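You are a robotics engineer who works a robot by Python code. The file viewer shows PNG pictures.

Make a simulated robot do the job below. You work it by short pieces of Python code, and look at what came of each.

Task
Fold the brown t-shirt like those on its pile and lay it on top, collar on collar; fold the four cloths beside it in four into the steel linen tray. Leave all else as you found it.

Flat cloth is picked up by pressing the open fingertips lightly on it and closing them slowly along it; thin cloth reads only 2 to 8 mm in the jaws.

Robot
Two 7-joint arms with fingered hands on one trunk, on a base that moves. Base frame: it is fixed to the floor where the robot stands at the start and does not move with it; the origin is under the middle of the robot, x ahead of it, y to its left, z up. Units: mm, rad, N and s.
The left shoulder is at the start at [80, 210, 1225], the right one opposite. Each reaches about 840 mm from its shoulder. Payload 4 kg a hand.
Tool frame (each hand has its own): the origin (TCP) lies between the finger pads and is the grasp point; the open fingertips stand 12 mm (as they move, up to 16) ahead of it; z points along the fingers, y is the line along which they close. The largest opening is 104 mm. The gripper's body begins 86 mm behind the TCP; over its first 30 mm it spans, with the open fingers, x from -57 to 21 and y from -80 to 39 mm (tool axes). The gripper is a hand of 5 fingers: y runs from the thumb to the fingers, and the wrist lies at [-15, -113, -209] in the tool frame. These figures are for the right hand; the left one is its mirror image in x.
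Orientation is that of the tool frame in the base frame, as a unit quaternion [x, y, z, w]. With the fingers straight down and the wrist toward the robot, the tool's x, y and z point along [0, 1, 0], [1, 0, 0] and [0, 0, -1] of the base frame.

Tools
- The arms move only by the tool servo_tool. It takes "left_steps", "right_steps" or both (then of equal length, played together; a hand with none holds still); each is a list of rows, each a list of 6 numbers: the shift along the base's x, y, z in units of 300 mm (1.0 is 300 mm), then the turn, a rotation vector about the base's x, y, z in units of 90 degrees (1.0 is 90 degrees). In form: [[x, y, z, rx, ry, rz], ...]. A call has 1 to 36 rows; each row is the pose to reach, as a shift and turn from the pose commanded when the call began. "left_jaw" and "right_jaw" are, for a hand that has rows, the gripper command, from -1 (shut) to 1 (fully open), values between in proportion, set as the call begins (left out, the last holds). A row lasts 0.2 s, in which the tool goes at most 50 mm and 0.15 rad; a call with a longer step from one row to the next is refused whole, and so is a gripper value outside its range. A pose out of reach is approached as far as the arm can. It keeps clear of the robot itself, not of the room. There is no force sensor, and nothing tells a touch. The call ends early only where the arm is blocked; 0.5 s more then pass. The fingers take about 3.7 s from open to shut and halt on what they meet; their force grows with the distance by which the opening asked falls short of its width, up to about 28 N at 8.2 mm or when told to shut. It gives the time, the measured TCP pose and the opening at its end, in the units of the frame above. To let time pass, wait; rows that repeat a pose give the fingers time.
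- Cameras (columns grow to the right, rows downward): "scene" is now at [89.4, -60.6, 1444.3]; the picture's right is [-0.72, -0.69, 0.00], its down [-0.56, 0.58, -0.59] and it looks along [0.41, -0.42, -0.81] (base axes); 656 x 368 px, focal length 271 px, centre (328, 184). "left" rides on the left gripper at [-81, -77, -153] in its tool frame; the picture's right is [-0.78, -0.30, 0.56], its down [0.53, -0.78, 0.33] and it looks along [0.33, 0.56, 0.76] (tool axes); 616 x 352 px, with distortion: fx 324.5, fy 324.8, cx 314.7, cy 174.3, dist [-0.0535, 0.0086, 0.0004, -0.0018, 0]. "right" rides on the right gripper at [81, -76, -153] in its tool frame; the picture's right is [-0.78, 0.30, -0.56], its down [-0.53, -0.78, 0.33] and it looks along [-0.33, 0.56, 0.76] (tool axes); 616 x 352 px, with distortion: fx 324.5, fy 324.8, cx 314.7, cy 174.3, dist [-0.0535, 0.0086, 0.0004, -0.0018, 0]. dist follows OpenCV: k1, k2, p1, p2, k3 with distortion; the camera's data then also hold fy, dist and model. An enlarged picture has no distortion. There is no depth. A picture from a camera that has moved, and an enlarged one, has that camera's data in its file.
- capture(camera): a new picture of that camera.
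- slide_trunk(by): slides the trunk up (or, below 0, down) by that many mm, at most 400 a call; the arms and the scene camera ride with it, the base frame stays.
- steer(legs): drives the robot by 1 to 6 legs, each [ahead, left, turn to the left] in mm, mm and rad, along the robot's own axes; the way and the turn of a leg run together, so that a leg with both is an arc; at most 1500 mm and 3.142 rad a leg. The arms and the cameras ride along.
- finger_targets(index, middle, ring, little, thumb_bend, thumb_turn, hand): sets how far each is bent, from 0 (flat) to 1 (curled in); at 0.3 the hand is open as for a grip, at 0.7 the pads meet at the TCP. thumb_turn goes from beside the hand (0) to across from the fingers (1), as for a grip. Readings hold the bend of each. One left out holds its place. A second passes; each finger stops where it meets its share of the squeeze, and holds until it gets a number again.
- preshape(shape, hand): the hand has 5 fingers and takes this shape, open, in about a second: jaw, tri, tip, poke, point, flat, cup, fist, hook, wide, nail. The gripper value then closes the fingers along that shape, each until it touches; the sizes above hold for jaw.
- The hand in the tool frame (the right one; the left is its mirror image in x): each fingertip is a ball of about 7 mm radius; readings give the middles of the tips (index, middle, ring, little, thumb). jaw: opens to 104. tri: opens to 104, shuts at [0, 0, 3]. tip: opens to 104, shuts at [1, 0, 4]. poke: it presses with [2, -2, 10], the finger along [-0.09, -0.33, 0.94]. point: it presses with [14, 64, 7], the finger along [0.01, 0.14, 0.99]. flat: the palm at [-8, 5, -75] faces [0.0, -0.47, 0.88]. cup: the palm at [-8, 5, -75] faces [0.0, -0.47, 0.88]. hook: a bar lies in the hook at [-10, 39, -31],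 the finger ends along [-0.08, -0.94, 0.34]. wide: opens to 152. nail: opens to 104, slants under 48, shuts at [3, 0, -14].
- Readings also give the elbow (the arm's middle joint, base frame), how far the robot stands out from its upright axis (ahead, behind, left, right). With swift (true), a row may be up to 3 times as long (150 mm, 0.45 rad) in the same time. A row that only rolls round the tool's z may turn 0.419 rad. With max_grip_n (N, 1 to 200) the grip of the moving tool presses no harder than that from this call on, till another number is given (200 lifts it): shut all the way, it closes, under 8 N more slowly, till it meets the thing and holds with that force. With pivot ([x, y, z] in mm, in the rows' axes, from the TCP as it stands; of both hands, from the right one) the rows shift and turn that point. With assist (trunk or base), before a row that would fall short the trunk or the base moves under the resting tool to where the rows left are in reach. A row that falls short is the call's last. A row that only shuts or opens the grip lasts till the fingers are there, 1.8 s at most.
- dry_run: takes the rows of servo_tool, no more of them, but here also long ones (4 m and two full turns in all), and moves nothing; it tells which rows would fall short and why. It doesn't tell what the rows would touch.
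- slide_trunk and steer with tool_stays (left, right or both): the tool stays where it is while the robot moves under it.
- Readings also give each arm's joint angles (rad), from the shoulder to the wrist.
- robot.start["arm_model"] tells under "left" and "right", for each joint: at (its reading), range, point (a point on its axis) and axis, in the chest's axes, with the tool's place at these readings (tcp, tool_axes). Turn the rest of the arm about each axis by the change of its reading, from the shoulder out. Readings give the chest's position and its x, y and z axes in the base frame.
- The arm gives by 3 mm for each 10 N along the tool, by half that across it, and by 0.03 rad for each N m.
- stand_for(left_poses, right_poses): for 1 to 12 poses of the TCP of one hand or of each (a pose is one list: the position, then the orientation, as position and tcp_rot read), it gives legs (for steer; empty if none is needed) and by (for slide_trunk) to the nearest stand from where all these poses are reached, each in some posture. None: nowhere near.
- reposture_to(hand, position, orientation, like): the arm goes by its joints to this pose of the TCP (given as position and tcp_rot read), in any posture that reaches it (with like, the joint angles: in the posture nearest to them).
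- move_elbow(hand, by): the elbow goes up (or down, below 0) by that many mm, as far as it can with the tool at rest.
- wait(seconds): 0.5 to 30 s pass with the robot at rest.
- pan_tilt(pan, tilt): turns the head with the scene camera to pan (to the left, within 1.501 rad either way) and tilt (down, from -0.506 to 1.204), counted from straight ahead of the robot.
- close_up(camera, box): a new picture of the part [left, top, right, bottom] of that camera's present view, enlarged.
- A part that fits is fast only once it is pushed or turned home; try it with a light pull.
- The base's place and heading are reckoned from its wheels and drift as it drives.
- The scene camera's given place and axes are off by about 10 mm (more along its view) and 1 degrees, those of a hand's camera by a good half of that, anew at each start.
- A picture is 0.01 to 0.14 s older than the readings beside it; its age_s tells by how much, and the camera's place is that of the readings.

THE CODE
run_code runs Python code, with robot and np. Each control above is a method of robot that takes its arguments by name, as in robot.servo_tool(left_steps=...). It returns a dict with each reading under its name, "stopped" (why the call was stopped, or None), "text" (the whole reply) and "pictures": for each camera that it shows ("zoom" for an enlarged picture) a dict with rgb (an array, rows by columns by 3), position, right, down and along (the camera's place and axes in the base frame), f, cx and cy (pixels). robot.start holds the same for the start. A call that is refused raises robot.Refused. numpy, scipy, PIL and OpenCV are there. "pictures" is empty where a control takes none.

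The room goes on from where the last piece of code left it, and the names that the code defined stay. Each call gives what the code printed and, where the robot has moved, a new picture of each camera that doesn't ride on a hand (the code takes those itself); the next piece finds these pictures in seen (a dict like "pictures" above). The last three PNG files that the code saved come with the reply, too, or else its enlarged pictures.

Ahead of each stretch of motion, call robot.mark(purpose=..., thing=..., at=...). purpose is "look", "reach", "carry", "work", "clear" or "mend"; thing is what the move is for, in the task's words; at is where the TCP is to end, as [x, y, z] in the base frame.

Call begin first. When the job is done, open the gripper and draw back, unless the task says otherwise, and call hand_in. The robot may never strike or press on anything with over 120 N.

Request:
begin()

```text
The code runs in /workdir/runs/start0.
time: 0.0
left_position: [426.2, -39.8, 1022.3]
left_tcp_rot: [0.707, 0.707, 0.0, -0.001]
left_opening: 103.7
left_shape: jaw
left_bend: [0.3, 0.3, 0.3, 0.3, 0.3, 0.97]
left_fingertips: [[-5.9, 57.7, 3.9], [11.4, 58.6, 4.0], [28.0, 60.1, -0.5], [42.9, 57.1, -19.0], [0.1, -59.4, 2.1]]
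left_joint angles: [-0.707, 0.672, -0.105, 1.85, -0.426, -2.009, 0.52]
left_elbow: [211.0, 100.0, 977.0]
right_position: [267.5, -368.6, 935.4]
right_tcp_rot: [0.706, 0.708, -0.001, -0.001]
right_opening: 103.6
right_shape: jaw
right_bend: [0.3, 0.3, 0.3, 0.3, 0.3, 0.97]
right_fingertips: [[5.3, 58.5, 2.9], [-10.9, 59.7, 3.8], [-28.1, 59.1, -0.1], [-42.9, 57.0, -18.7], [-0.1, -58.5, 2.3]]
right_joint angles: [0.876, 0.014, 0.298, 2.318, 0.641, -1.965, -0.812]
right_elbow: [75.0, -195.0, 924.0]
trunk travel left (down, up): [-600.0, 240.0]
robot x, y, heading: [-0.4, 5.2, 0.001]
stands out: [500.0, 270.0, 300.0, 430.0]
chest position: [1.9, -1.2, 1224.5]
chest axes: [[1.0, 0.0, -0.0016], [0.0, 1.0, 0.001], [0.0016, -0.001, 1.0]]
head pan, tilt: [-0.805, 0.939]
at 0 s; pictures: scene
```

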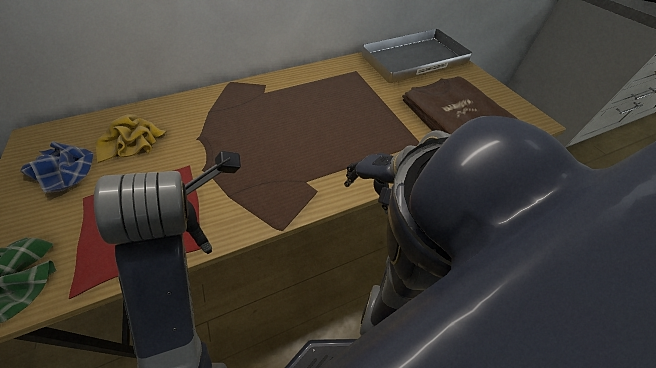

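```python
import numpy as np, cv2, json
from PIL import Image
print(robot.start.keys())
for k,v in robot.start.items():
    if k not in('pictures','text'): print(k, v)
p=robot.start['pictures']['scene']
print({k:v for k,v in p.items() if k!='rgb'})
Image.fromarray(p['rgb']).resize((1312,736),Image.LANCZOS).save('s0.png')
r=robot.close_up(camera='scene',box=[340,10,560,140])
Image.fromarray(r['pictures']['zoom']['rgb']).save('z1.png')
print({k:v for k,v in r['pictures']['zoom'].items() if k!='rgb'}, r['pictures']['zoom']['rgb'].shape)
r=robot.close_up(camera='scene',box=[0,90,330,340])
Image.fromarray(r['pictures']['zoom']['rgb']).save('z2.png')
```

```text
dict_keys(['stopped', 'text', 'time', 'left_position', 'left_tcp_rot', 'left_opening', 'left_shape', 'left_bend', 'left_fingertips', 'left_joint angles', 'left_elbow', 'right_position', 'right_tcp_rot', 'right_opening', 'right_shape', 'right_bend', 'right_fingertips', 'right_joint angles', 'right_elbow', 'trunk travel left (down, up)', 'robot x, y, heading', 'stands out', 'chest position', 'chest axes', 'head pan, tilt', 'pictures', 'arm_model'])
stopped None
time 0.0
left_position [426.2, -39.8, 1022.3]
left_tcp_rot [0.707, 0.707, 0.0, -0.001]
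left_opening 103.7
left_shape jaw
left_bend [0.3, 0.3, 0.3, 0.3, 0.3, 0.97]
left_fingertips [[-5.9, 57.7, 3.9], [11.4, 58.6, 4.0], [28.0, 60.1, -0.5], [42.9, 57.1, -19.0], [0.1, -59.4, 2.1]]
left_joint angles [-0.707, 0.672, -0.105, 1.85, -0.426, -2.009, 0.52]
left_elbow [211.0, 100.0, 977.0]
right_position [267.5, -368.6, 935.4]
right_tcp_rot [0.706, 0.708, -0.001, -0.001]
right_opening 103.6
right_shape jaw
right_bend [0.3, 0.3, 0.3, 0.3, 0.3, 0.97]
right_fingertips [[5.3, 58.5, 2.9], [-10.9, 59.7, 3.8], [-28.1, 59.1, -0.1], [-42.9, 57.0, -18.7], [-0.1, -58.5, 2.3]]
right_joint angles [0.876, 0.014, 0.298, 2.318, 0.641, -1.965, -0.812]
right_elbow [75.0, -195.0, 924.0]
trunk travel left (down, up) [-600.0, 240.0]
robot x, y, heading [-0.4, 5.2, 0.001]
stands out [500.0, 270.0, 300.0, 430.0]
chest position [1.9, -1.2, 1224.5]
chest axes [[1.0, 0.0, -0.0016], [0.0, 1.0, 0.001], [0.0016, -0.001, 1.0]]
head pan, tilt [-0.805, 0.939]
arm_model {'left': {'at': [-0.70721, 0.67178, -0.10559, 1.85092, -0.42621, -2.00905, 0.52098], 'range': [[-1.8675, 1.8675], [-1.15192, 2.16421], [-2.56563, 2.56563], [0.03491, 2.56563], [-2.86234, 2.86234], [-2.00713, 2.00713], [-3.00197, 3.00197]], 'point': [[77.9, 211.3, 70.0], [78.1, 211.2, 0.0], [120.7, 174.7, -70.3], [209.9, 101.4, -246.9], [233.5, 69.2, -157.3], [309.2, -22.7, 8.4], [351.4, -22.7, -47.5]], 'axis': [[-0.0016, 0.001, 1.0], [-0.6497, -0.7602, -0.0003], [-0.4744, 0.4051, 0.7816], [-0.7086, -0.7025, -0.066], [-0.3708, 0.4504, -0.8122], [-0.3971, -0.8675, -0.2998], [-0.6029, 0.0002, 0.7979]], 'slides': [False, False, False, False, False, False, False], 'tcp': [422.9, -37.8, -200.7], 'tool_axes': [[0.0, 1.0, -0.0003], [1.0, 0.0, 0.0013], [0.0013, -0.0003, -1.0]]}, 'right': {'at': [0.87616, 0.01326, 0.29775, 2.31832, 0.64019, -1.96489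, -0.8121], 'range': [[-1.8675, 1.8675], [-1.15192, 2.16421], [-2.56563, 2.56563], [0.03491, 2.56563], [-2.86234, 2.86234], [-2.00713, 2.00713], [-3.00197, 3.00197]], 'point': [[77.9, -208.7, 70.4], [78.1, -208.8, 0.4], [79.0, -209.8, -89.6], [73.3, -193.7, -299.8], [94.5, -245.2, -219.1], [150.9, -381.6, -78.3], [193.1, -381.6, -134.2]], 'axis': [[0.0016, -0.001, -1.0], [-0.7683, -0.6401, -0.0006], [0.0101, -0.0112, -0.9999], [-0.9222, -0.3867, -0.005], [0.2766, -0.6687, 0.6901], [-0.5782, -0.6895, -0.4363], [0.6025, -0.0002, -0.7981]], 'slides': [False, False, False, False, False, False, False], 'tcp': [264.6, -366.7, -287.5], 'tool_axes': [[-0.0016, 1.0, -0.0015], [1.0, 0.0016, 0.0008], [0.0008, -0.0015, -1.0]]}}
{'position': array([  89.4,  -60.6, 1444.3]), 'right': array([-7.202e-01, -6.937e-01,  5.000e-04]), 'down': array([-0.5607,  0.5818, -0.5891]), 'along': array([ 0.4084, -0.4246, -0.808 ]), 'f': 271.0, 'cx': 328.0, 'cy': 184.0, 'age_s': 0.028}
{'position': array([  89.4,  -60.6, 1444.3]), 'right': array([-7.202e-01, -6.937e-01,  5.000e-04]), 'down': array([-0.5607,  0.5818, -0.5891]), 'along': array([ 0.4084, -0.4246, -0.808 ]), 'f': 767.3, 'cx': -17.4, 'cy': 492.6, 'age_s': 0.028} (368, 656, 3)
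at 0 s; pictures: s0.png, z1.png, z2.png
```

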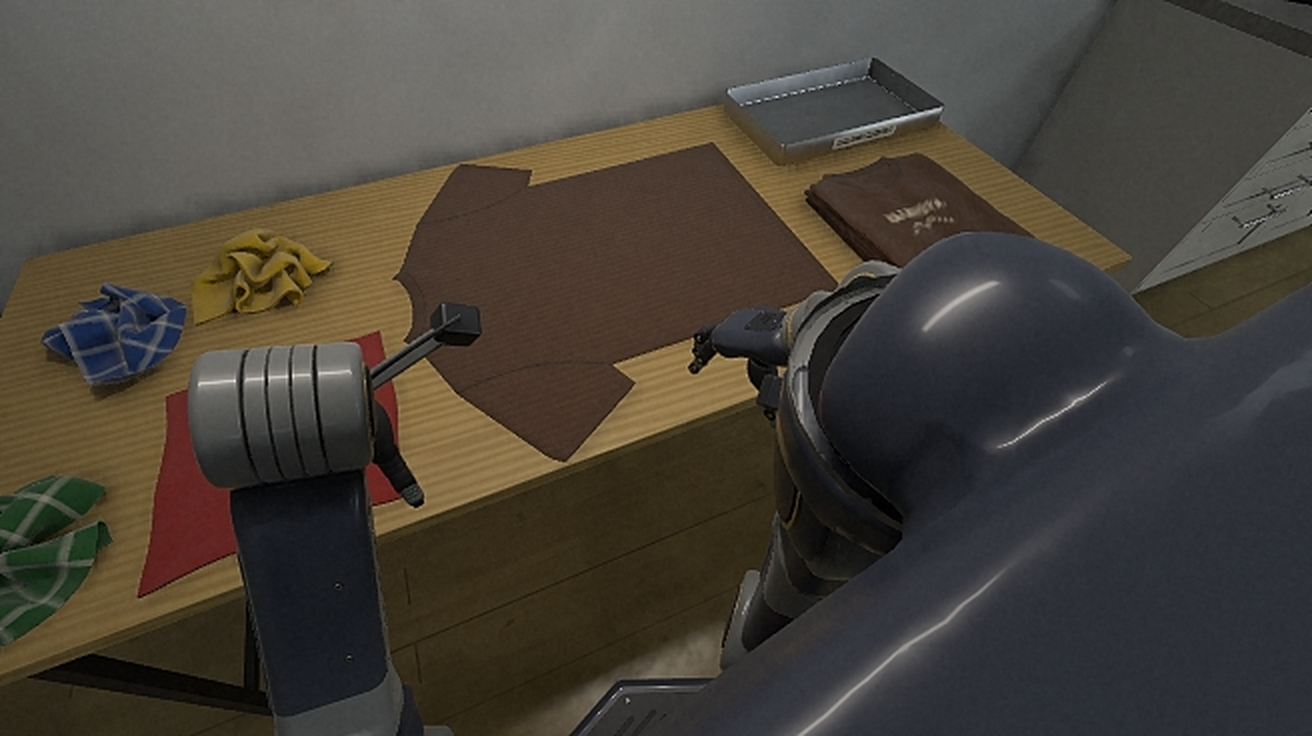

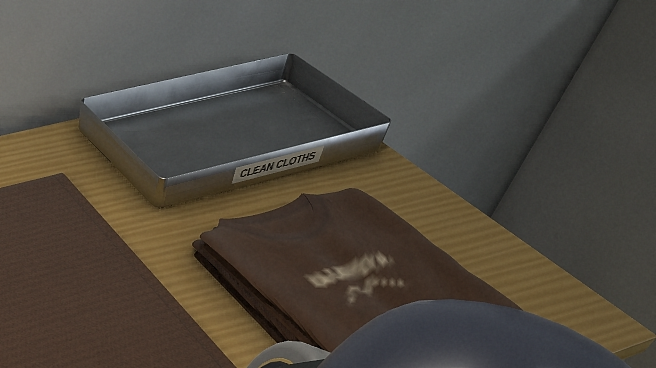

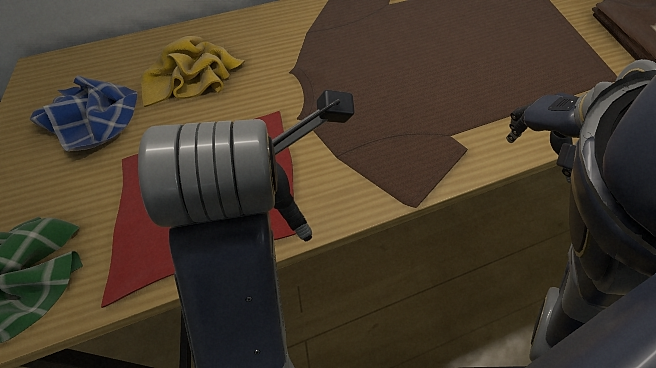

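```python
def cap(c):
    return robot.capture(camera=c)['pictures'][c]
def save(p,name,s=2):
    im=Image.fromarray(p['rgb']); im.resize((int(im.width*s),int(im.height*s)),Image.LANCZOS).save(name)
S0=cap('scene');L0=cap('left');R0=cap('right')
save(L0,'l.png');save(R0,'r.png')
for p in (L0,R0): print({k:v for k,v in p.items() if k!='rgb'})
```

```text
{'position': array([ 351.1, -121. , 1176. ]), 'right': array([-0.2967, -0.7749, -0.5581]), 'down': array([-0.7774,  0.5354, -0.3301]), 'along': array([ 0.5547,  0.336 , -0.7612]), 'f': 324.5, 'cx': 314.7, 'cy': 174.3, 'fy': 324.8, 'dist': array([-0.0535,  0.0086,  0.0004, -0.0018,  0.    ]), 'model': 'radial', 'age_s': 0.048}
{'position': array([ 191.7, -288.1, 1088.2]), 'right': array([ 0.2985, -0.7762,  0.5554]), 'down': array([-0.7764, -0.536 , -0.3317]), 'along': array([ 0.5551, -0.3322, -0.7626]), 'f': 324.5, 'cx': 314.7, 'cy': 174.3, 'fy': 324.8, 'dist': array([-0.0535,  0.0086,  0.0004, -0.0018,  0.    ]), 'model': 'radial', 'age_s': 0.038}
at 0 s; pictures: l.png, r.png
```

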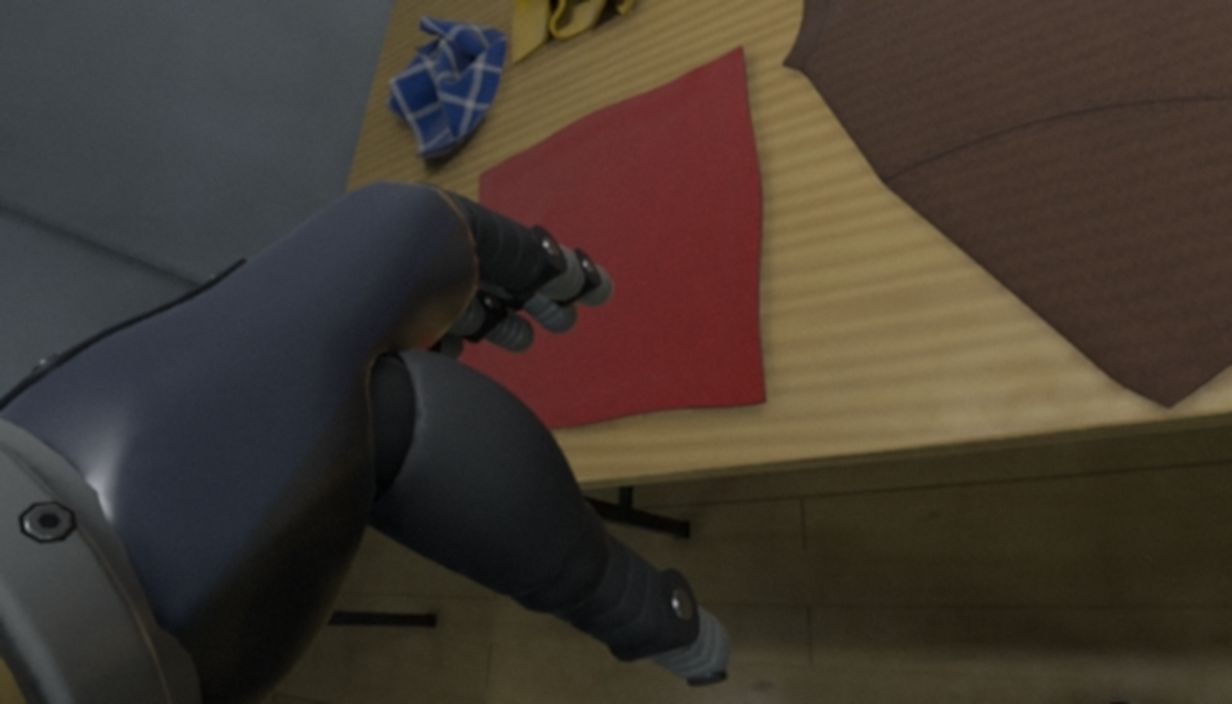

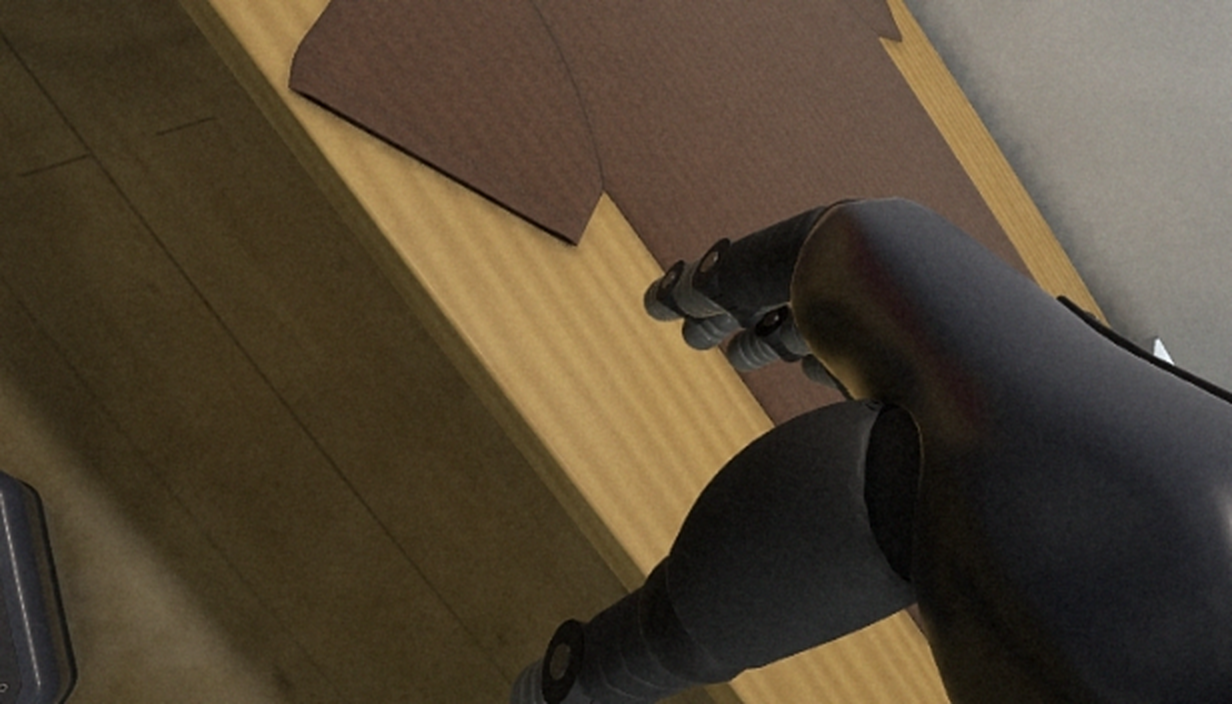

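```python
def ray(p,u,v):
    fy=p.get('fy',p['f'])
    if 'dist' in p and p['dist'] is not None:
        K=np.array([[p['f'],0,p['cx']],[0,fy,p['cy']],[0,0,1.]])
        x,y=cv2.undistortPoints(np.array([[[u,v]]],float),K,np.array(p['dist'],float))[0,0]
    else: x,y=(u-p['cx'])/p['f'],(v-p['cy'])/fy
    d=np.array(p['along'])+x*np.array(p['right'])+y*np.array(p['down'])
    return np.array(p['position'],float),d/np.linalg.norm(d)
def tri(obs):
    A=np.zeros((3,3));b=np.zeros(3);rs=[]
    for p,u,v in obs:
        o,d=ray(p,u,v);M=np.eye(3)-np.outer(d,d);A+=M;b+=M@o;rs.append((o,M))
    x=np.linalg.solve(A,b)
    return x.round(1),[round(float(np.linalg.norm(M@(x-o))),1) for o,M in rs]
def onz(p,u,v,z):
    o,d=ray(p,u,v);return o+d*(z-o[2])/d[2]
def proj(p,P):
    P=np.asarray(P,float);d=P-np.array(p['position'])
    z=d@np.array(p['along']);x=d@np.array(p['right'])/z;y=d@np.array(p['down'])/z
    if 'dist' in p and p['dist'] is not None:
        k1,k2,p1,p2,k3=p['dist'];r2=x*x+y*y;f=1+k1*r2+k2*r2**2+k3*r2**3
        x,y=x*f+2*p1*x*y+p2*(r2+2*x*x),y*f+p1*(r2+2*y*y)+2*p2*x*y
    u=p['cx']+p['f']*x;v=p['cy']+p.get('fy',p['f'])*y
    return np.stack([np.where(z>0,u,-1e4),np.where(z>0,v,-1e4)],-1)
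print(tri([(S0,281.5,230.5),(L0,584.5,203),(R0,145,44)]))
print(tri([(L0,584.5,203),(R0,145,44)]))
print(tri([(S0,317,191.5),(R0,288.5,122.5)]))
print(tri([(S0,306,182),(R0,302,95.5)]))
print(tri([(S0,190,165.5),(L0,371,23.5)]))
print(tri([(S0,83.5,198),(L0,240,87)]))
print(tri([(S0,265.5,85),(R0,451,20.5)]))
```

```text
(array([ 406.7, -202. ,  807.6]), [11.5, 9.8, 5.3])
(array([ 412.9, -199.7,  808.1]), [5.1, 5.1])
(array([ 402.4, -344.3,  840.1]), [5.1, 5.1])
(array([ 446.6, -345. ,  839.7]), [4.1, 4.1])
(array([ 568.7, -130.1,  995.7]), [5.2, 5.2])
(array([827.9,  98.9, 854.5]), [10.7, 10.7])
(array([ 866.3, -541.7,  855.1]), [5.6, 5.6])
at 0 s; pictures: none, as the robot has not moved
```

```python
def topview(p,z,xr,yr,res=1.5,grid=100,T=None):
    # picture: up = +x, right = -y
    xs=np.arange(xr[1],xr[0],-res);ys=np.arange(yr[1],yr[0],-res)
    X,Y=np.meshgrid(xs,ys,indexing='ij');P=np.stack([X,Y,np.full_like(X,z)],-1)
    if T is not None: P=T(P)
    uv=proj(p,P).astype(np.float32)
    im=cv2.remap(p['rgb'],uv[...,0],uv[...,1],cv2.INTER_CUBIC,borderValue=(0,0,0))
    if grid: im=drawgrid(im,xr,yr,res,grid)
    return im
def drawgrid(im,xr,yr,res,grid):
    im=np.ascontiguousarray(im);ov=im.copy()
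    for x in np.arange(np.ceil(xr[0]/grid)*grid,xr[1]+1,grid):
        r=int(round((xr[1]-x)/res));cv2.line(ov,(0,r),(im.shape[1],r),(0,255,255),1)
    for y in np.arange(np.ceil(yr[0]/grid)*grid,yr[1]+1,grid):
        c=int(round((yr[1]-y)/res));cv2.line(ov,(c,0),(c,im.shape[0]),(0,255,255),1)
    im=cv2.addWeighted(ov,0.25,im,0.75,0)
    for x in np.arange(np.ceil(xr[0]/grid)*grid,xr[1]+1,grid):
        r=int(round((xr[1]-x)/res));cv2.putText(im,str(int(x)),(2,r-2),0,0.4,(255,255,255),1,cv2.LINE_AA)
    for y in np.arange(np.ceil(yr[0]/grid)*grid,yr[1]+1,grid):
        c=int(round((yr[1]-y)/res));cv2.putText(im,str(int(y)),(c+2,12),0,0.4,(255,255,255),1,cv2.LINE_AA)
    return im
def gam(im,g=0.7): return (255*(im/255.)**g).astype(np.uint8)
for n,p in (('a',S0),('b',L0),('c',R0)):
    Image.fromarray(gam(topview(p,840,(-200,1300),(-1300,600),1.5))).save(n+'.png')
```

```text
at 0 s; pictures: a.png, b.png, c.png
```

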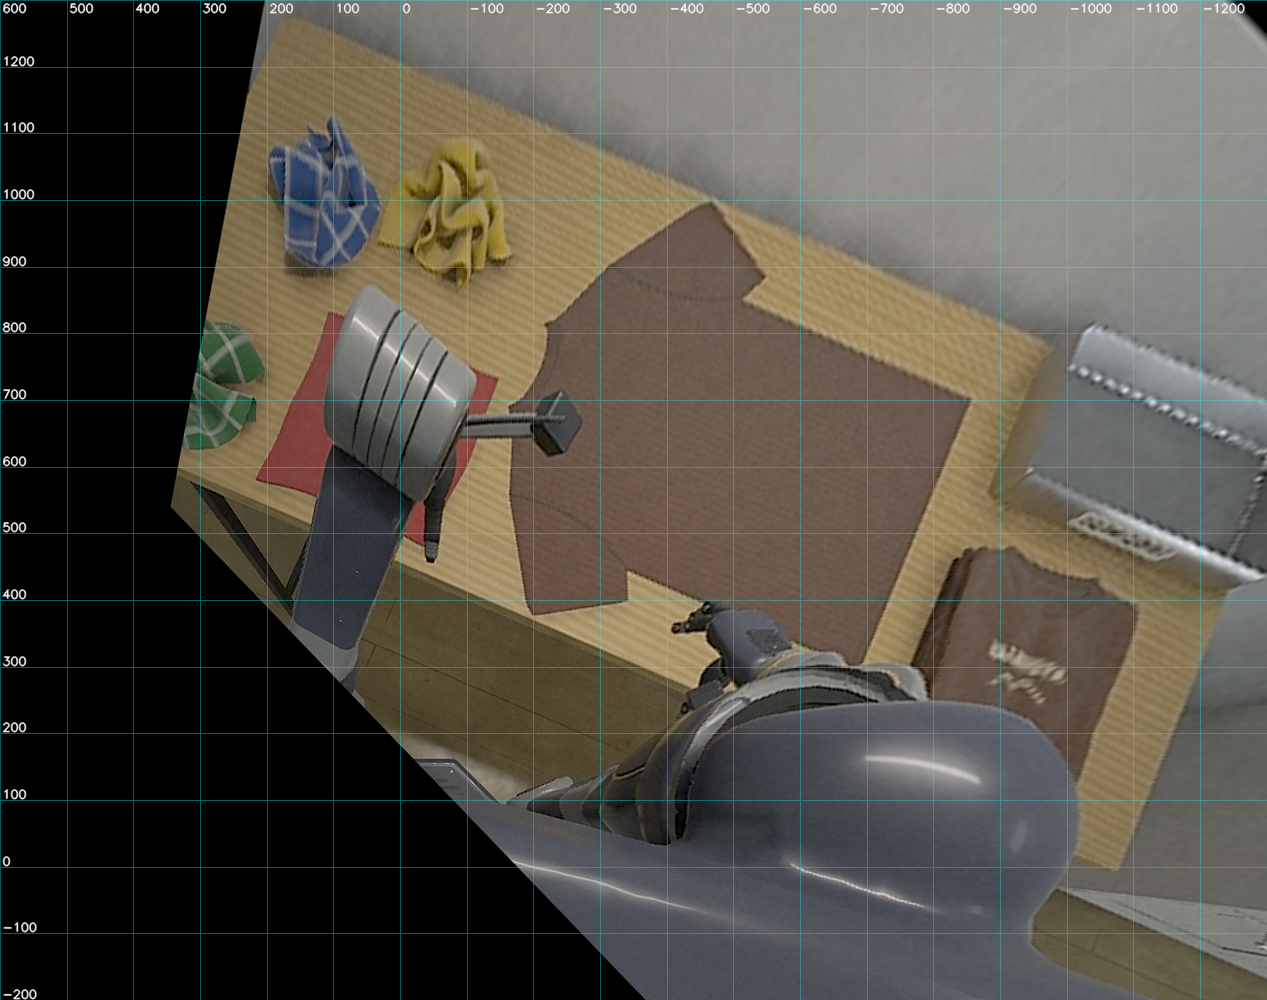

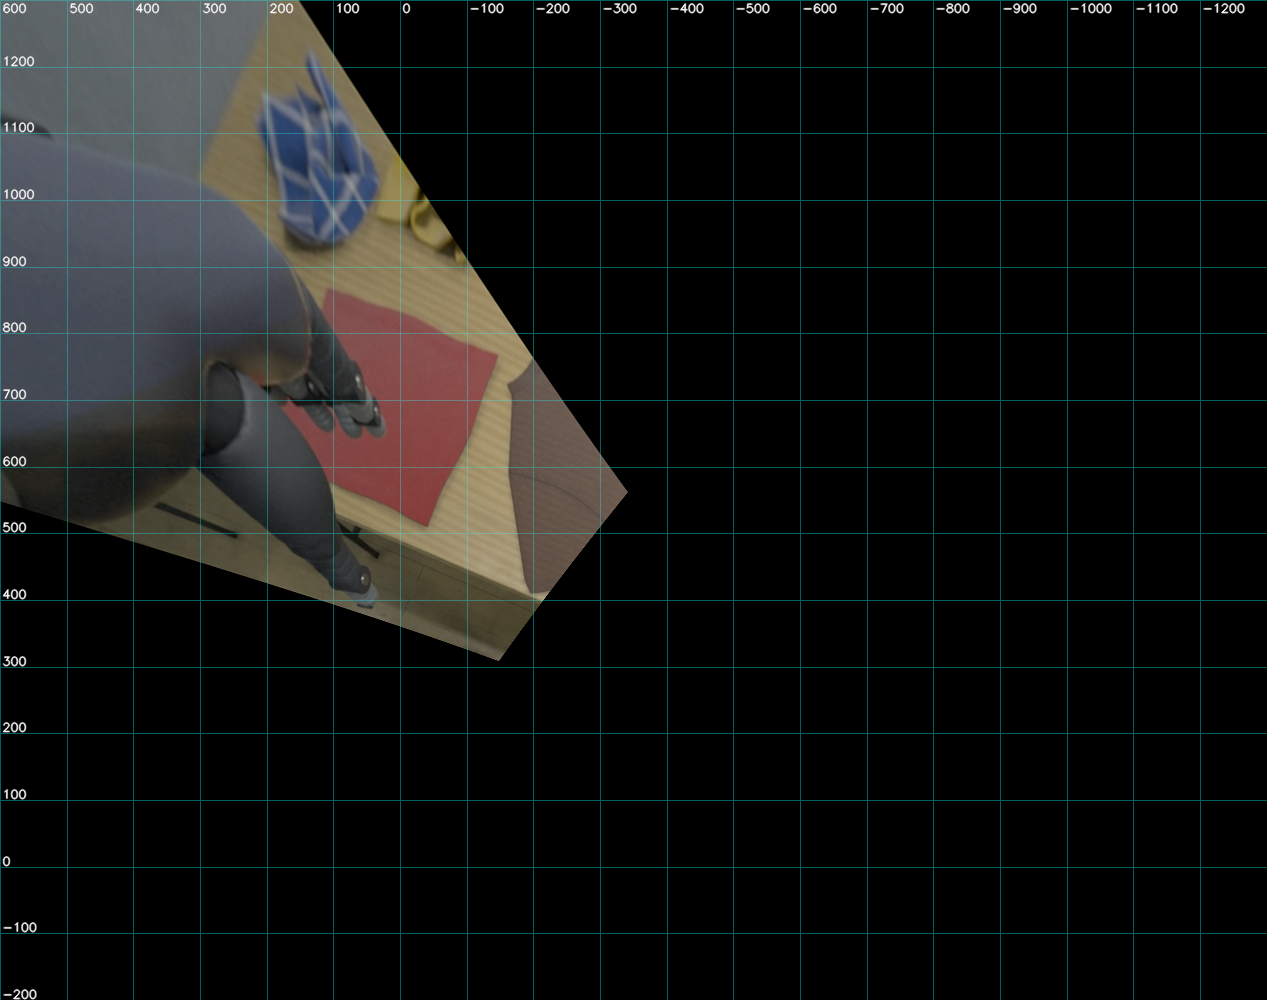

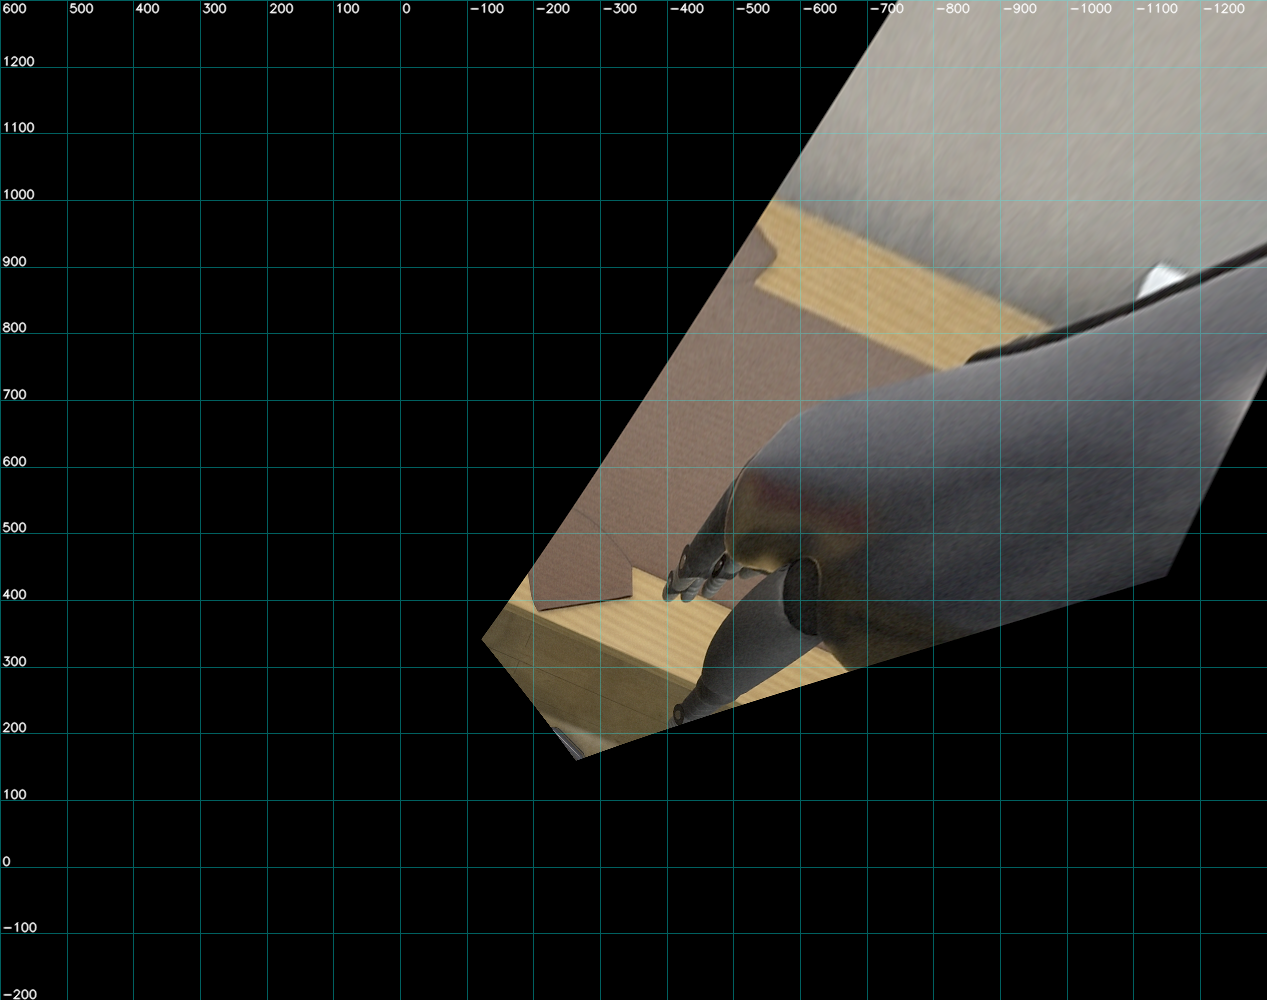

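```python
from scipy.spatial.transform import Rotation as Rot, Slerp
from scipy.optimize import least_squares
AM=robot.start['arm_model']
def rotm(a,t):
    a=np.asarray(a,float);a=a/np.linalg.norm(a);K=np.array([[0,-a[2],a[1]],[a[2],0,-a[0]],[-a[1],a[0],0]])
    return np.eye(3)+np.sin(t)*K+(1-np.cos(t))*K@K
def fk(h,q,full=False):
    m=AM[h];R=np.eye(3);t=np.zeros(3);pts=[];axs=[]
    for i in range(7):
        p=np.array(m['point'][i]);pts.append(R@p+t);axs.append(R@np.array(m['axis'][i]))
        Ri=rotm(m['axis'][i],q[i]-m['at'][i]);t=t+R@(p-Ri@p);R=R@Ri
    P=R@np.array(m['tcp'])+t;Rt=R@np.array(m['tool_axes']).T
    return (P,Rt,np.array(pts),np.array(axs)) if full else (P,Rt)
def ik(h,P,R,q0=None,it=80):
    m=AM[h];lo,hi=np.array(m['range']).T
    q=np.array(m['at'] if q0 is None else q0,float);q=np.clip(q,lo+.02,hi-.02)
    for k in range(it):
        p,r,pts,axs=fk(h,q,True)
        e=np.r_[(P-p)/300,Rot.from_matrix(R@r.T).as_rotvec()]
        if np.linalg.norm(e)<1e-3:break
        J=np.vstack([np.cross(axs,p-pts).T/300,axs.T])
        w=np.ones(7)
        for _ in range(3):
            Jw=J*w;dq=w*(Jw.T@np.linalg.solve(Jw@Jw.T+2e-3*np.eye(6),e))
            bad=((q+dq>hi-.02)&(q>hi-.03))|((q+dq<lo+.02)&(q<lo+.03))
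            if not bad.any():break
            w[bad]=0
        dq*=min(1,0.3/max(1e-9,np.abs(dq).max()));q=np.clip(q+dq,lo+.02,hi-.02)
    return q,np.linalg.norm(e[:3])*300,np.linalg.norm(e[3:]),pts
R_DOWN=np.array([[0,1,0],[1,0,0],[0,0,-1.]]).T
def ori(yaw=0,tilt=0,tdir=0):
    # yaw: direction of tool y (thumb->fingers), deg; tilt: fingers lean toward direction tdir
    R=Rot.from_euler('z',yaw,degrees=True).as_matrix()@R_DOWN
    ax=np.array([np.sin(np.radians(tdir)),-np.cos(np.radians(tdir)),0])
    return rotm(ax,np.radians(tilt))@R
print(ori(0,30,0)[:,2])
for dz in (-390,-300):
  for yaw in (0,45,90):
    s=''
    for x in range(200,901,50):
        q,ep,er,pts=ik('right',np.array([x,-260,dz]),ori(yaw))
        s+=f' {x}:{"ok" if ep<2 and er<.02 else "--"}({pts[3][2]-dz:.0f})'
    print(dz,yaw,s)
print(tri([(S0,310,341),(R0,17,243)]))
```

```text
[ 0.5        0.        -0.8660254]
-390 0  200:ok(210) 250:ok(176) 300:ok(140) 350:ok(112) 400:ok(96) 450:ok(90) 500:ok(93) 550:ok(102) 600:ok(119) 650:ok(144) 700:ok(180) 750:ok(247) 800:--(275) 850:--(276) 900:--(278)
-390 45  200:ok(126) 250:ok(111) 300:ok(98) 350:ok(91) 400:ok(90) 450:ok(95) 500:ok(106) 550:ok(124) 600:ok(150) 650:ok(188) 700:ok(270) 750:--(276) 800:--(279) 850:--(281) 900:--(283)
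-390 90  200:ok(128) 250:ok(112) 300:ok(106) 350:ok(103) 400:ok(109) 450:ok(122) 500:ok(146) 550:ok(182) 600:ok(246) 650:--(278) 700:--(283) 750:--(286) 800:--(289) 850:--(292) 900:--(293)
-300 0  200:--(83) 250:--(45) 300:ok(19) 350:ok(4) 400:ok(-0) 450:ok(4) 500:ok(13) 550:ok(28) 600:ok(48) 650:ok(74) 700:ok(108) 750:ok(161) 800:--(227) 850:--(225) 900:--(224)
-300 45  200:ok(32) 250:ok(13) 300:ok(5) 350:ok(2) 400:ok(7) 450:ok(18) 500:ok(33) 550:ok(53) 600:ok(80) 650:ok(116) 700:ok(172) 750:--(228) 800:--(228) 850:--(228) 900:--(227)
-300 90  200:ok(72) 250:ok(57) 300:ok(51) 350:ok(52) 400:ok(57) 450:ok(66) 500:ok(82) 550:ok(111) 600:ok(161) 650:--(229) 700:--(232) 750:--(234) 800:--(235) 850:--(236) 900:--(236)
(array([ 243.5, -103.2,  207.1]), [12.7, 12.7])
at 0 s; pictures: none, as the robot has not moved
```

```python
robot.mark(purpose='look',thing='table with the t-shirt and the cloths',at=[600,0,840])
r=robot.pan_tilt(pan=0.0,tilt=1.05)
print(r['text'])
S1=cap('scene');save(S1,'s.png')
Image.fromarray(gam(topview(S1,830,(0,1400),(-900,900),1.5))).save('a.png')
```

```text
time: 1.5
left_position: [426.1, -39.6, 1022.1]
left_tcp_rot: [0.707, 0.707, 0.0, -0.002]
left_opening: 103.7
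left_shape: jaw
left_bend: [0.3, 0.3, 0.3, 0.3, 0.3, 0.97]
left_fingertips: [[-5.9, 57.7, 3.9], [11.4, 58.6, 4.0], [28.0, 60.1, -0.5], [42.9, 57.1, -19.0], [0.1, -59.4, 2.1]]
left_joint angles: [-0.707, 0.672, -0.105, 1.85, -0.426, -2.011, 0.52]
left_elbow: [212.0, 100.0, 977.0]
right_position: [267.8, -368.8, 935.7]
right_tcp_rot: [0.706, 0.708, -0.001, -0.002]
right_opening: 103.6
right_shape: jaw
right_bend: [0.3, 0.3, 0.3, 0.3, 0.3, 0.97]
right_fingertips: [[5.3, 58.5, 2.9], [-10.9, 59.7, 3.8], [-28.1, 59.1, -0.1], [-42.9, 57.0, -18.7], [-0.1, -58.5, 2.3]]
right_joint angles: [0.876, 0.017, 0.297, 2.318, 0.639, -1.967, -0.81]
right_elbow: [75.0, -195.0, 924.0]
trunk travel left (down, up): [-600.0, 240.0]
robot x, y, heading: [-0.4, 5.2, 0.001]
stands out: [500.0, 270.0, 300.0, 430.0]
chest position: [1.9, -1.2, 1224.5]
chest axes: [[1.0, 0.0, -0.0016], [0.0, 1.0, 0.001], [0.0016, -0.001, 1.0]]
head pan, tilt: [0.0, 1.051]
at 2 s; pictures: scene, s.png, a.png
```

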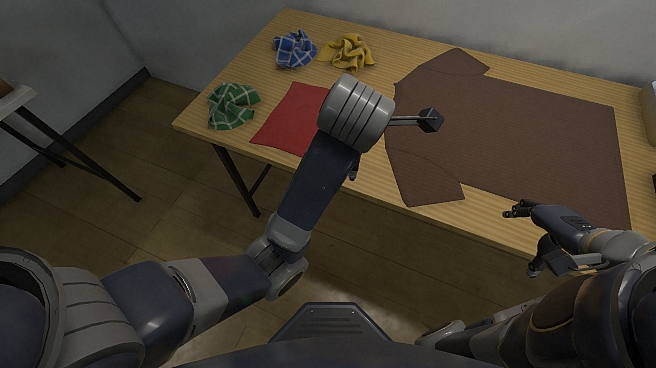

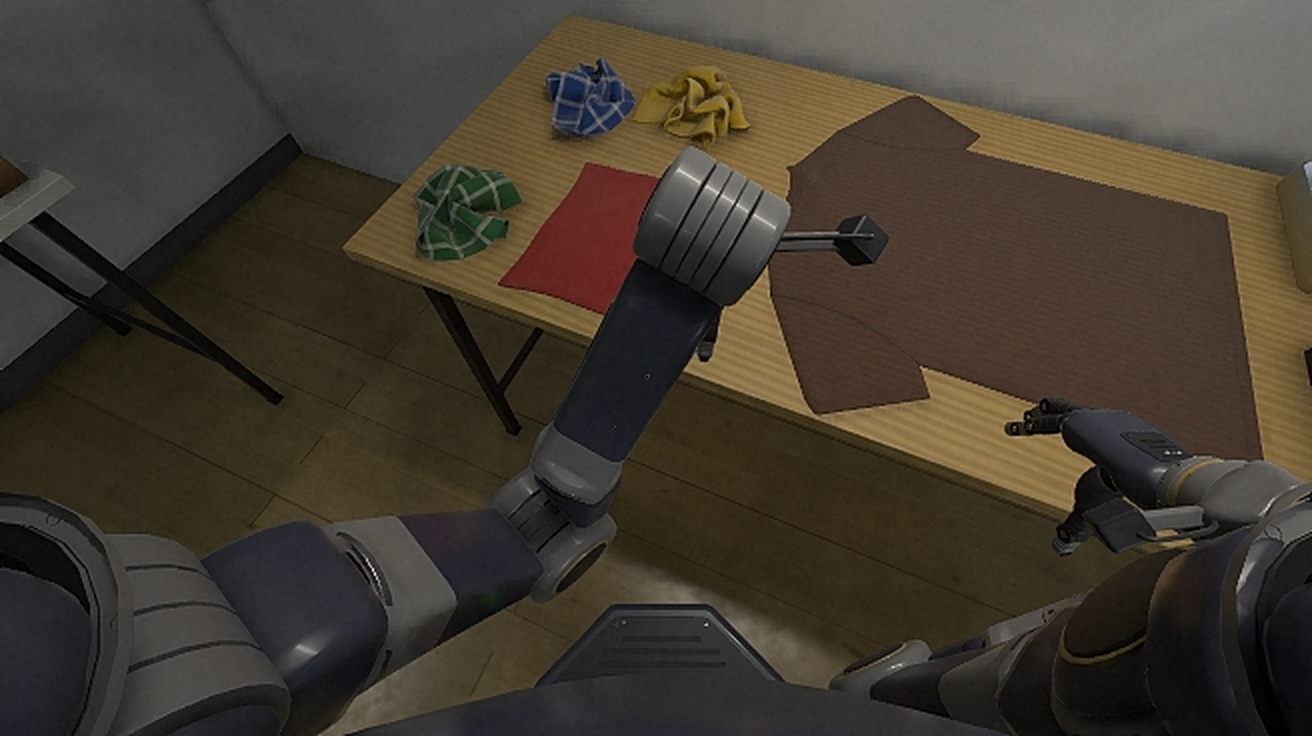

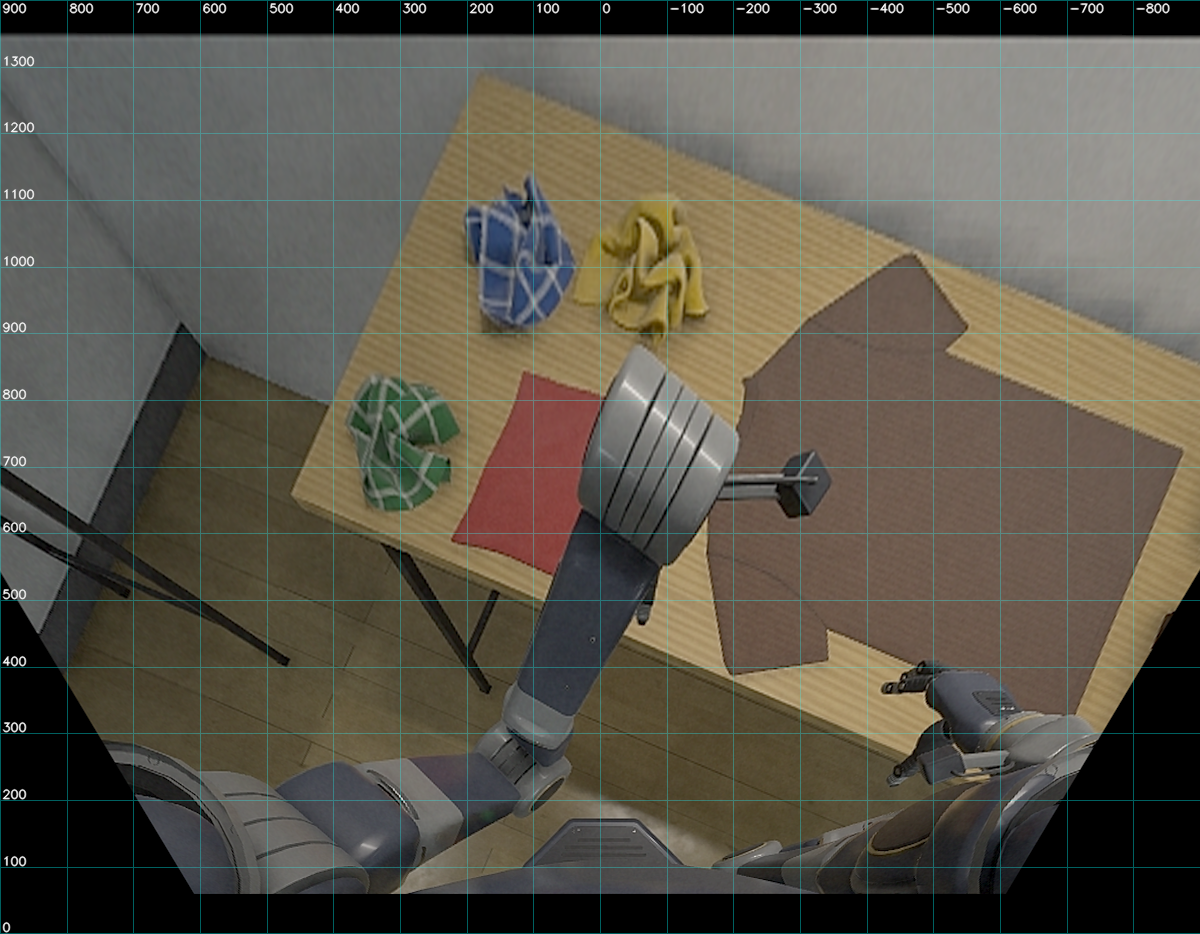

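```python
print('leg foot',onz(S1,257.5,216,0), onz(S1,270,165,0))
TH=np.radians(-23.0);U=np.array([np.cos(TH),np.sin(TH),0]);V=np.array([-np.sin(TH),np.cos(TH),0]);Z=np.array([0,0,1.])
RT=np.stack([U,V,Z],1)
def W(p): return np.asarray(p,float)@RT.T     # table frame -> base frame
def Tb(p): return np.asarray(p,float)@RT      # base frame -> table frame
print(Tb(onz(S1,257.5,216,0)))
last=r
def leg_to(u,v,head=TH):
    x,y,h=last['robot x, y, heading'];g=W([u,v,0]);d=np.array([g[0]-x,g[1]-y]);dt=head-h
    a=-(h+dt/2);s=np.sinc(dt/2/np.pi)
    return [float((d[0]*np.cos(a)-d[1]*np.sin(a))/s),float((d[0]*np.sin(a)+d[1]*np.cos(a))/s),float(dt)]
lg=leg_to(250,-265);print(lg)
robot.mark(purpose='reach',thing='brown t-shirt',at=W([970,-490,840]).tolist())
last=robot.steer(legs=[lg]);print(last['text'])
S2=cap('scene');L2=cap('left');R2=cap('right')
Image.fromarray(gam(topview(S2,830,(350,1200),(-1100,650),1.4,T=W))).save('a.png');save(L2,'l.png');save(R2,'r.png')
```

```text
leg foot [715.67458487 403.07743191   0.        ] [1065.3856248   368.76471216    0.        ]
[501.28702903 650.67107057   0.        ]
[194.7314087744926, -316.7677942271746, -0.4024257279586958]
time: 4.3
left_position: [499.1, -545.0, 1021.9]
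left_tcp_rot: [0.834, 0.551, 0.0, -0.002]
left_opening: 103.7
left_shape: jaw
left_bend: [0.3, 0.3, 0.3, 0.3, 0.3, 0.97]
left_fingertips: [[-5.9, 57.7, 3.9], [11.4, 58.6, 4.0], [28.0, 60.1, -0.5], [42.9, 57.1, -19.0], [0.1, -59.4, 2.1]]
left_joint angles: [-0.707, 0.672, -0.105, 1.85, -0.426, -2.009, 0.52]
left_elbow: [357.0, -331.0, 977.0]
right_position: [224.3, -784.9, 934.9]
right_tcp_rot: [0.834, 0.552, 0.0, -0.002]
right_opening: 103.6
right_shape: jaw
right_bend: [0.3, 0.3, 0.3, 0.3, 0.3, 0.97]
right_fingertips: [[5.3, 58.5, 2.9], [-10.9, 59.7, 3.8], [-28.1, 59.1, -0.1], [-42.9, 57.0, -18.7], [-0.1, -58.5, 2.3]]
right_joint angles: [0.874, 0.014, 0.297, 2.318, 0.639, -1.965, -0.812]
right_elbow: [115.0, -549.0, 924.0]
trunk travel left (down, up): [-600.0, 240.0]
robot x, y, heading: [128.1, -341.5, -0.405]
stands out: [500.0, 270.0, 300.0, 430.0]
chest position: [124.2, -343.0, 1224.5]
chest axes: [[0.9196, -0.3929, -0.0019], [0.3929, 0.9196, 0.0015], [0.0011, -0.0022, 1.0]]
head pan, tilt: [0.0, 1.051]
at 4 s; pictures: scene, a.png, l.png, r.png
```

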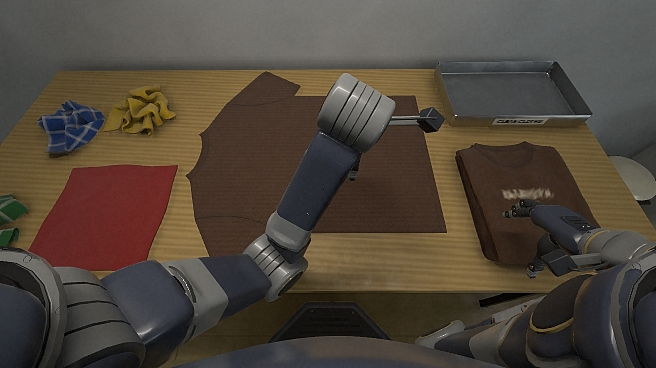

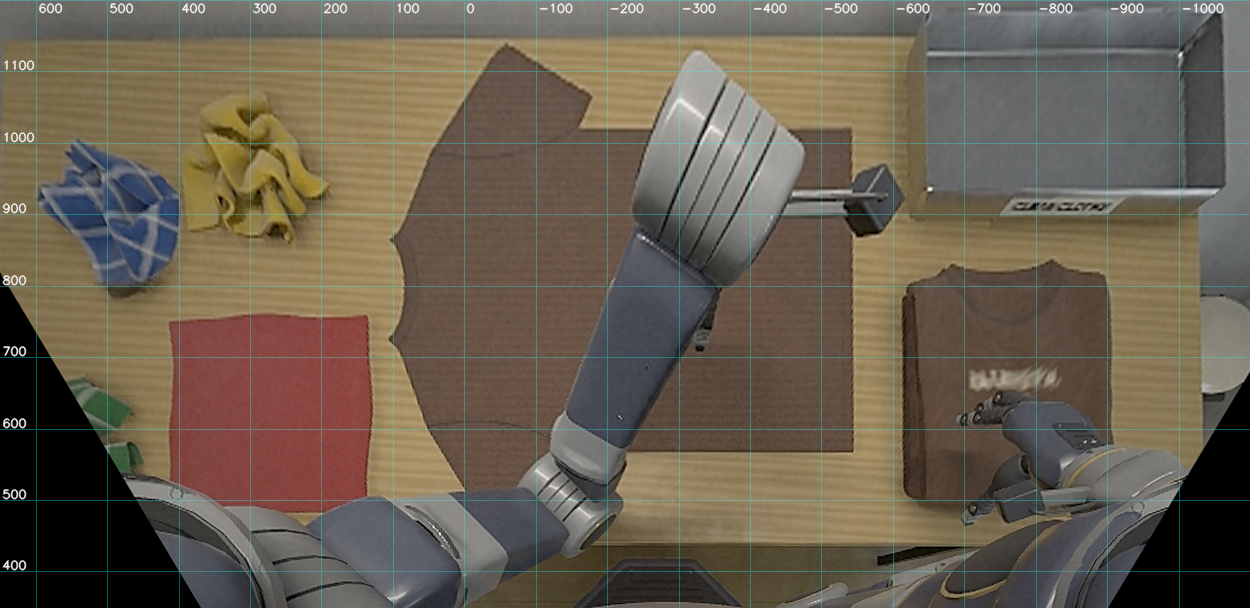

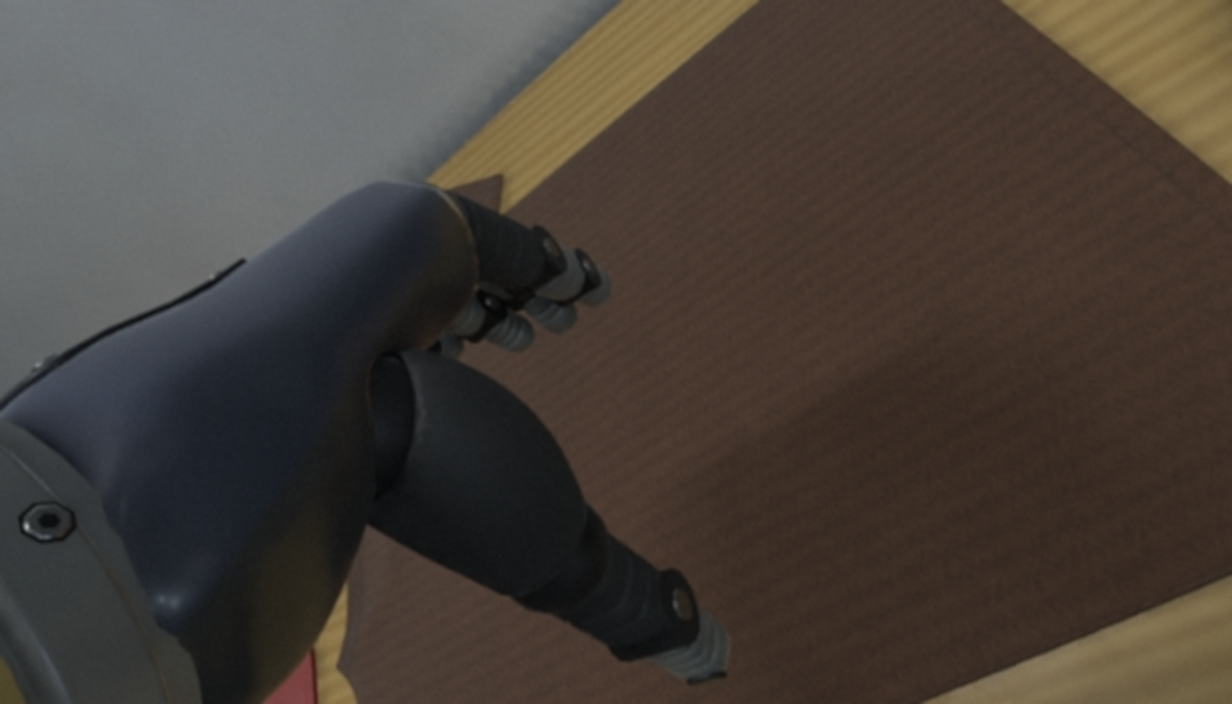

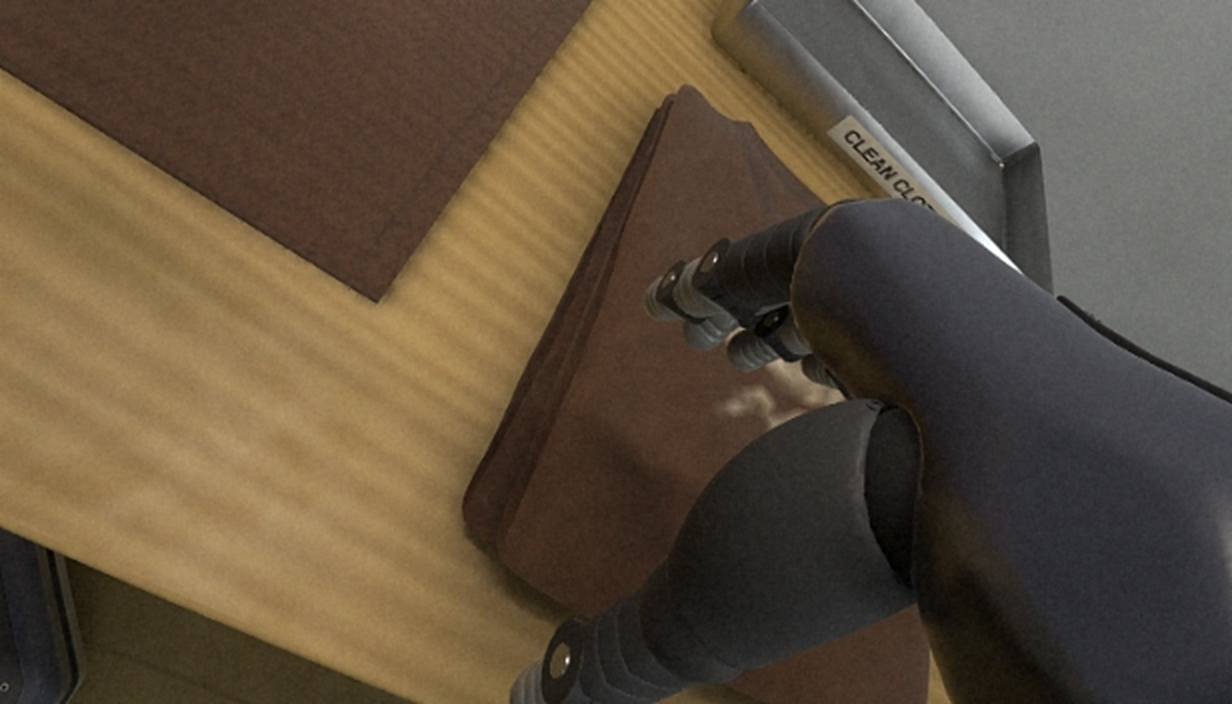

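```python
def zoom(c,box): return robot.close_up(camera=c,box=[float(b) for b in box])['pictures']['zoom']
Zp=zoom('scene',[410,130,650,280]);save(Zp,'a.png')
Zr=zoom('right',[190,180,400,330]);Zr['rgb']=gam(Zr['rgb'],0.6);save(Zr,'b.png')
Zr2=zoom('right',[240,20,440,160]);Zr2['rgb']=gam(Zr2['rgb'],0.6);save(Zr2,'c.png')
```

```text
at 4 s; pictures: a.png, b.png, c.png
```

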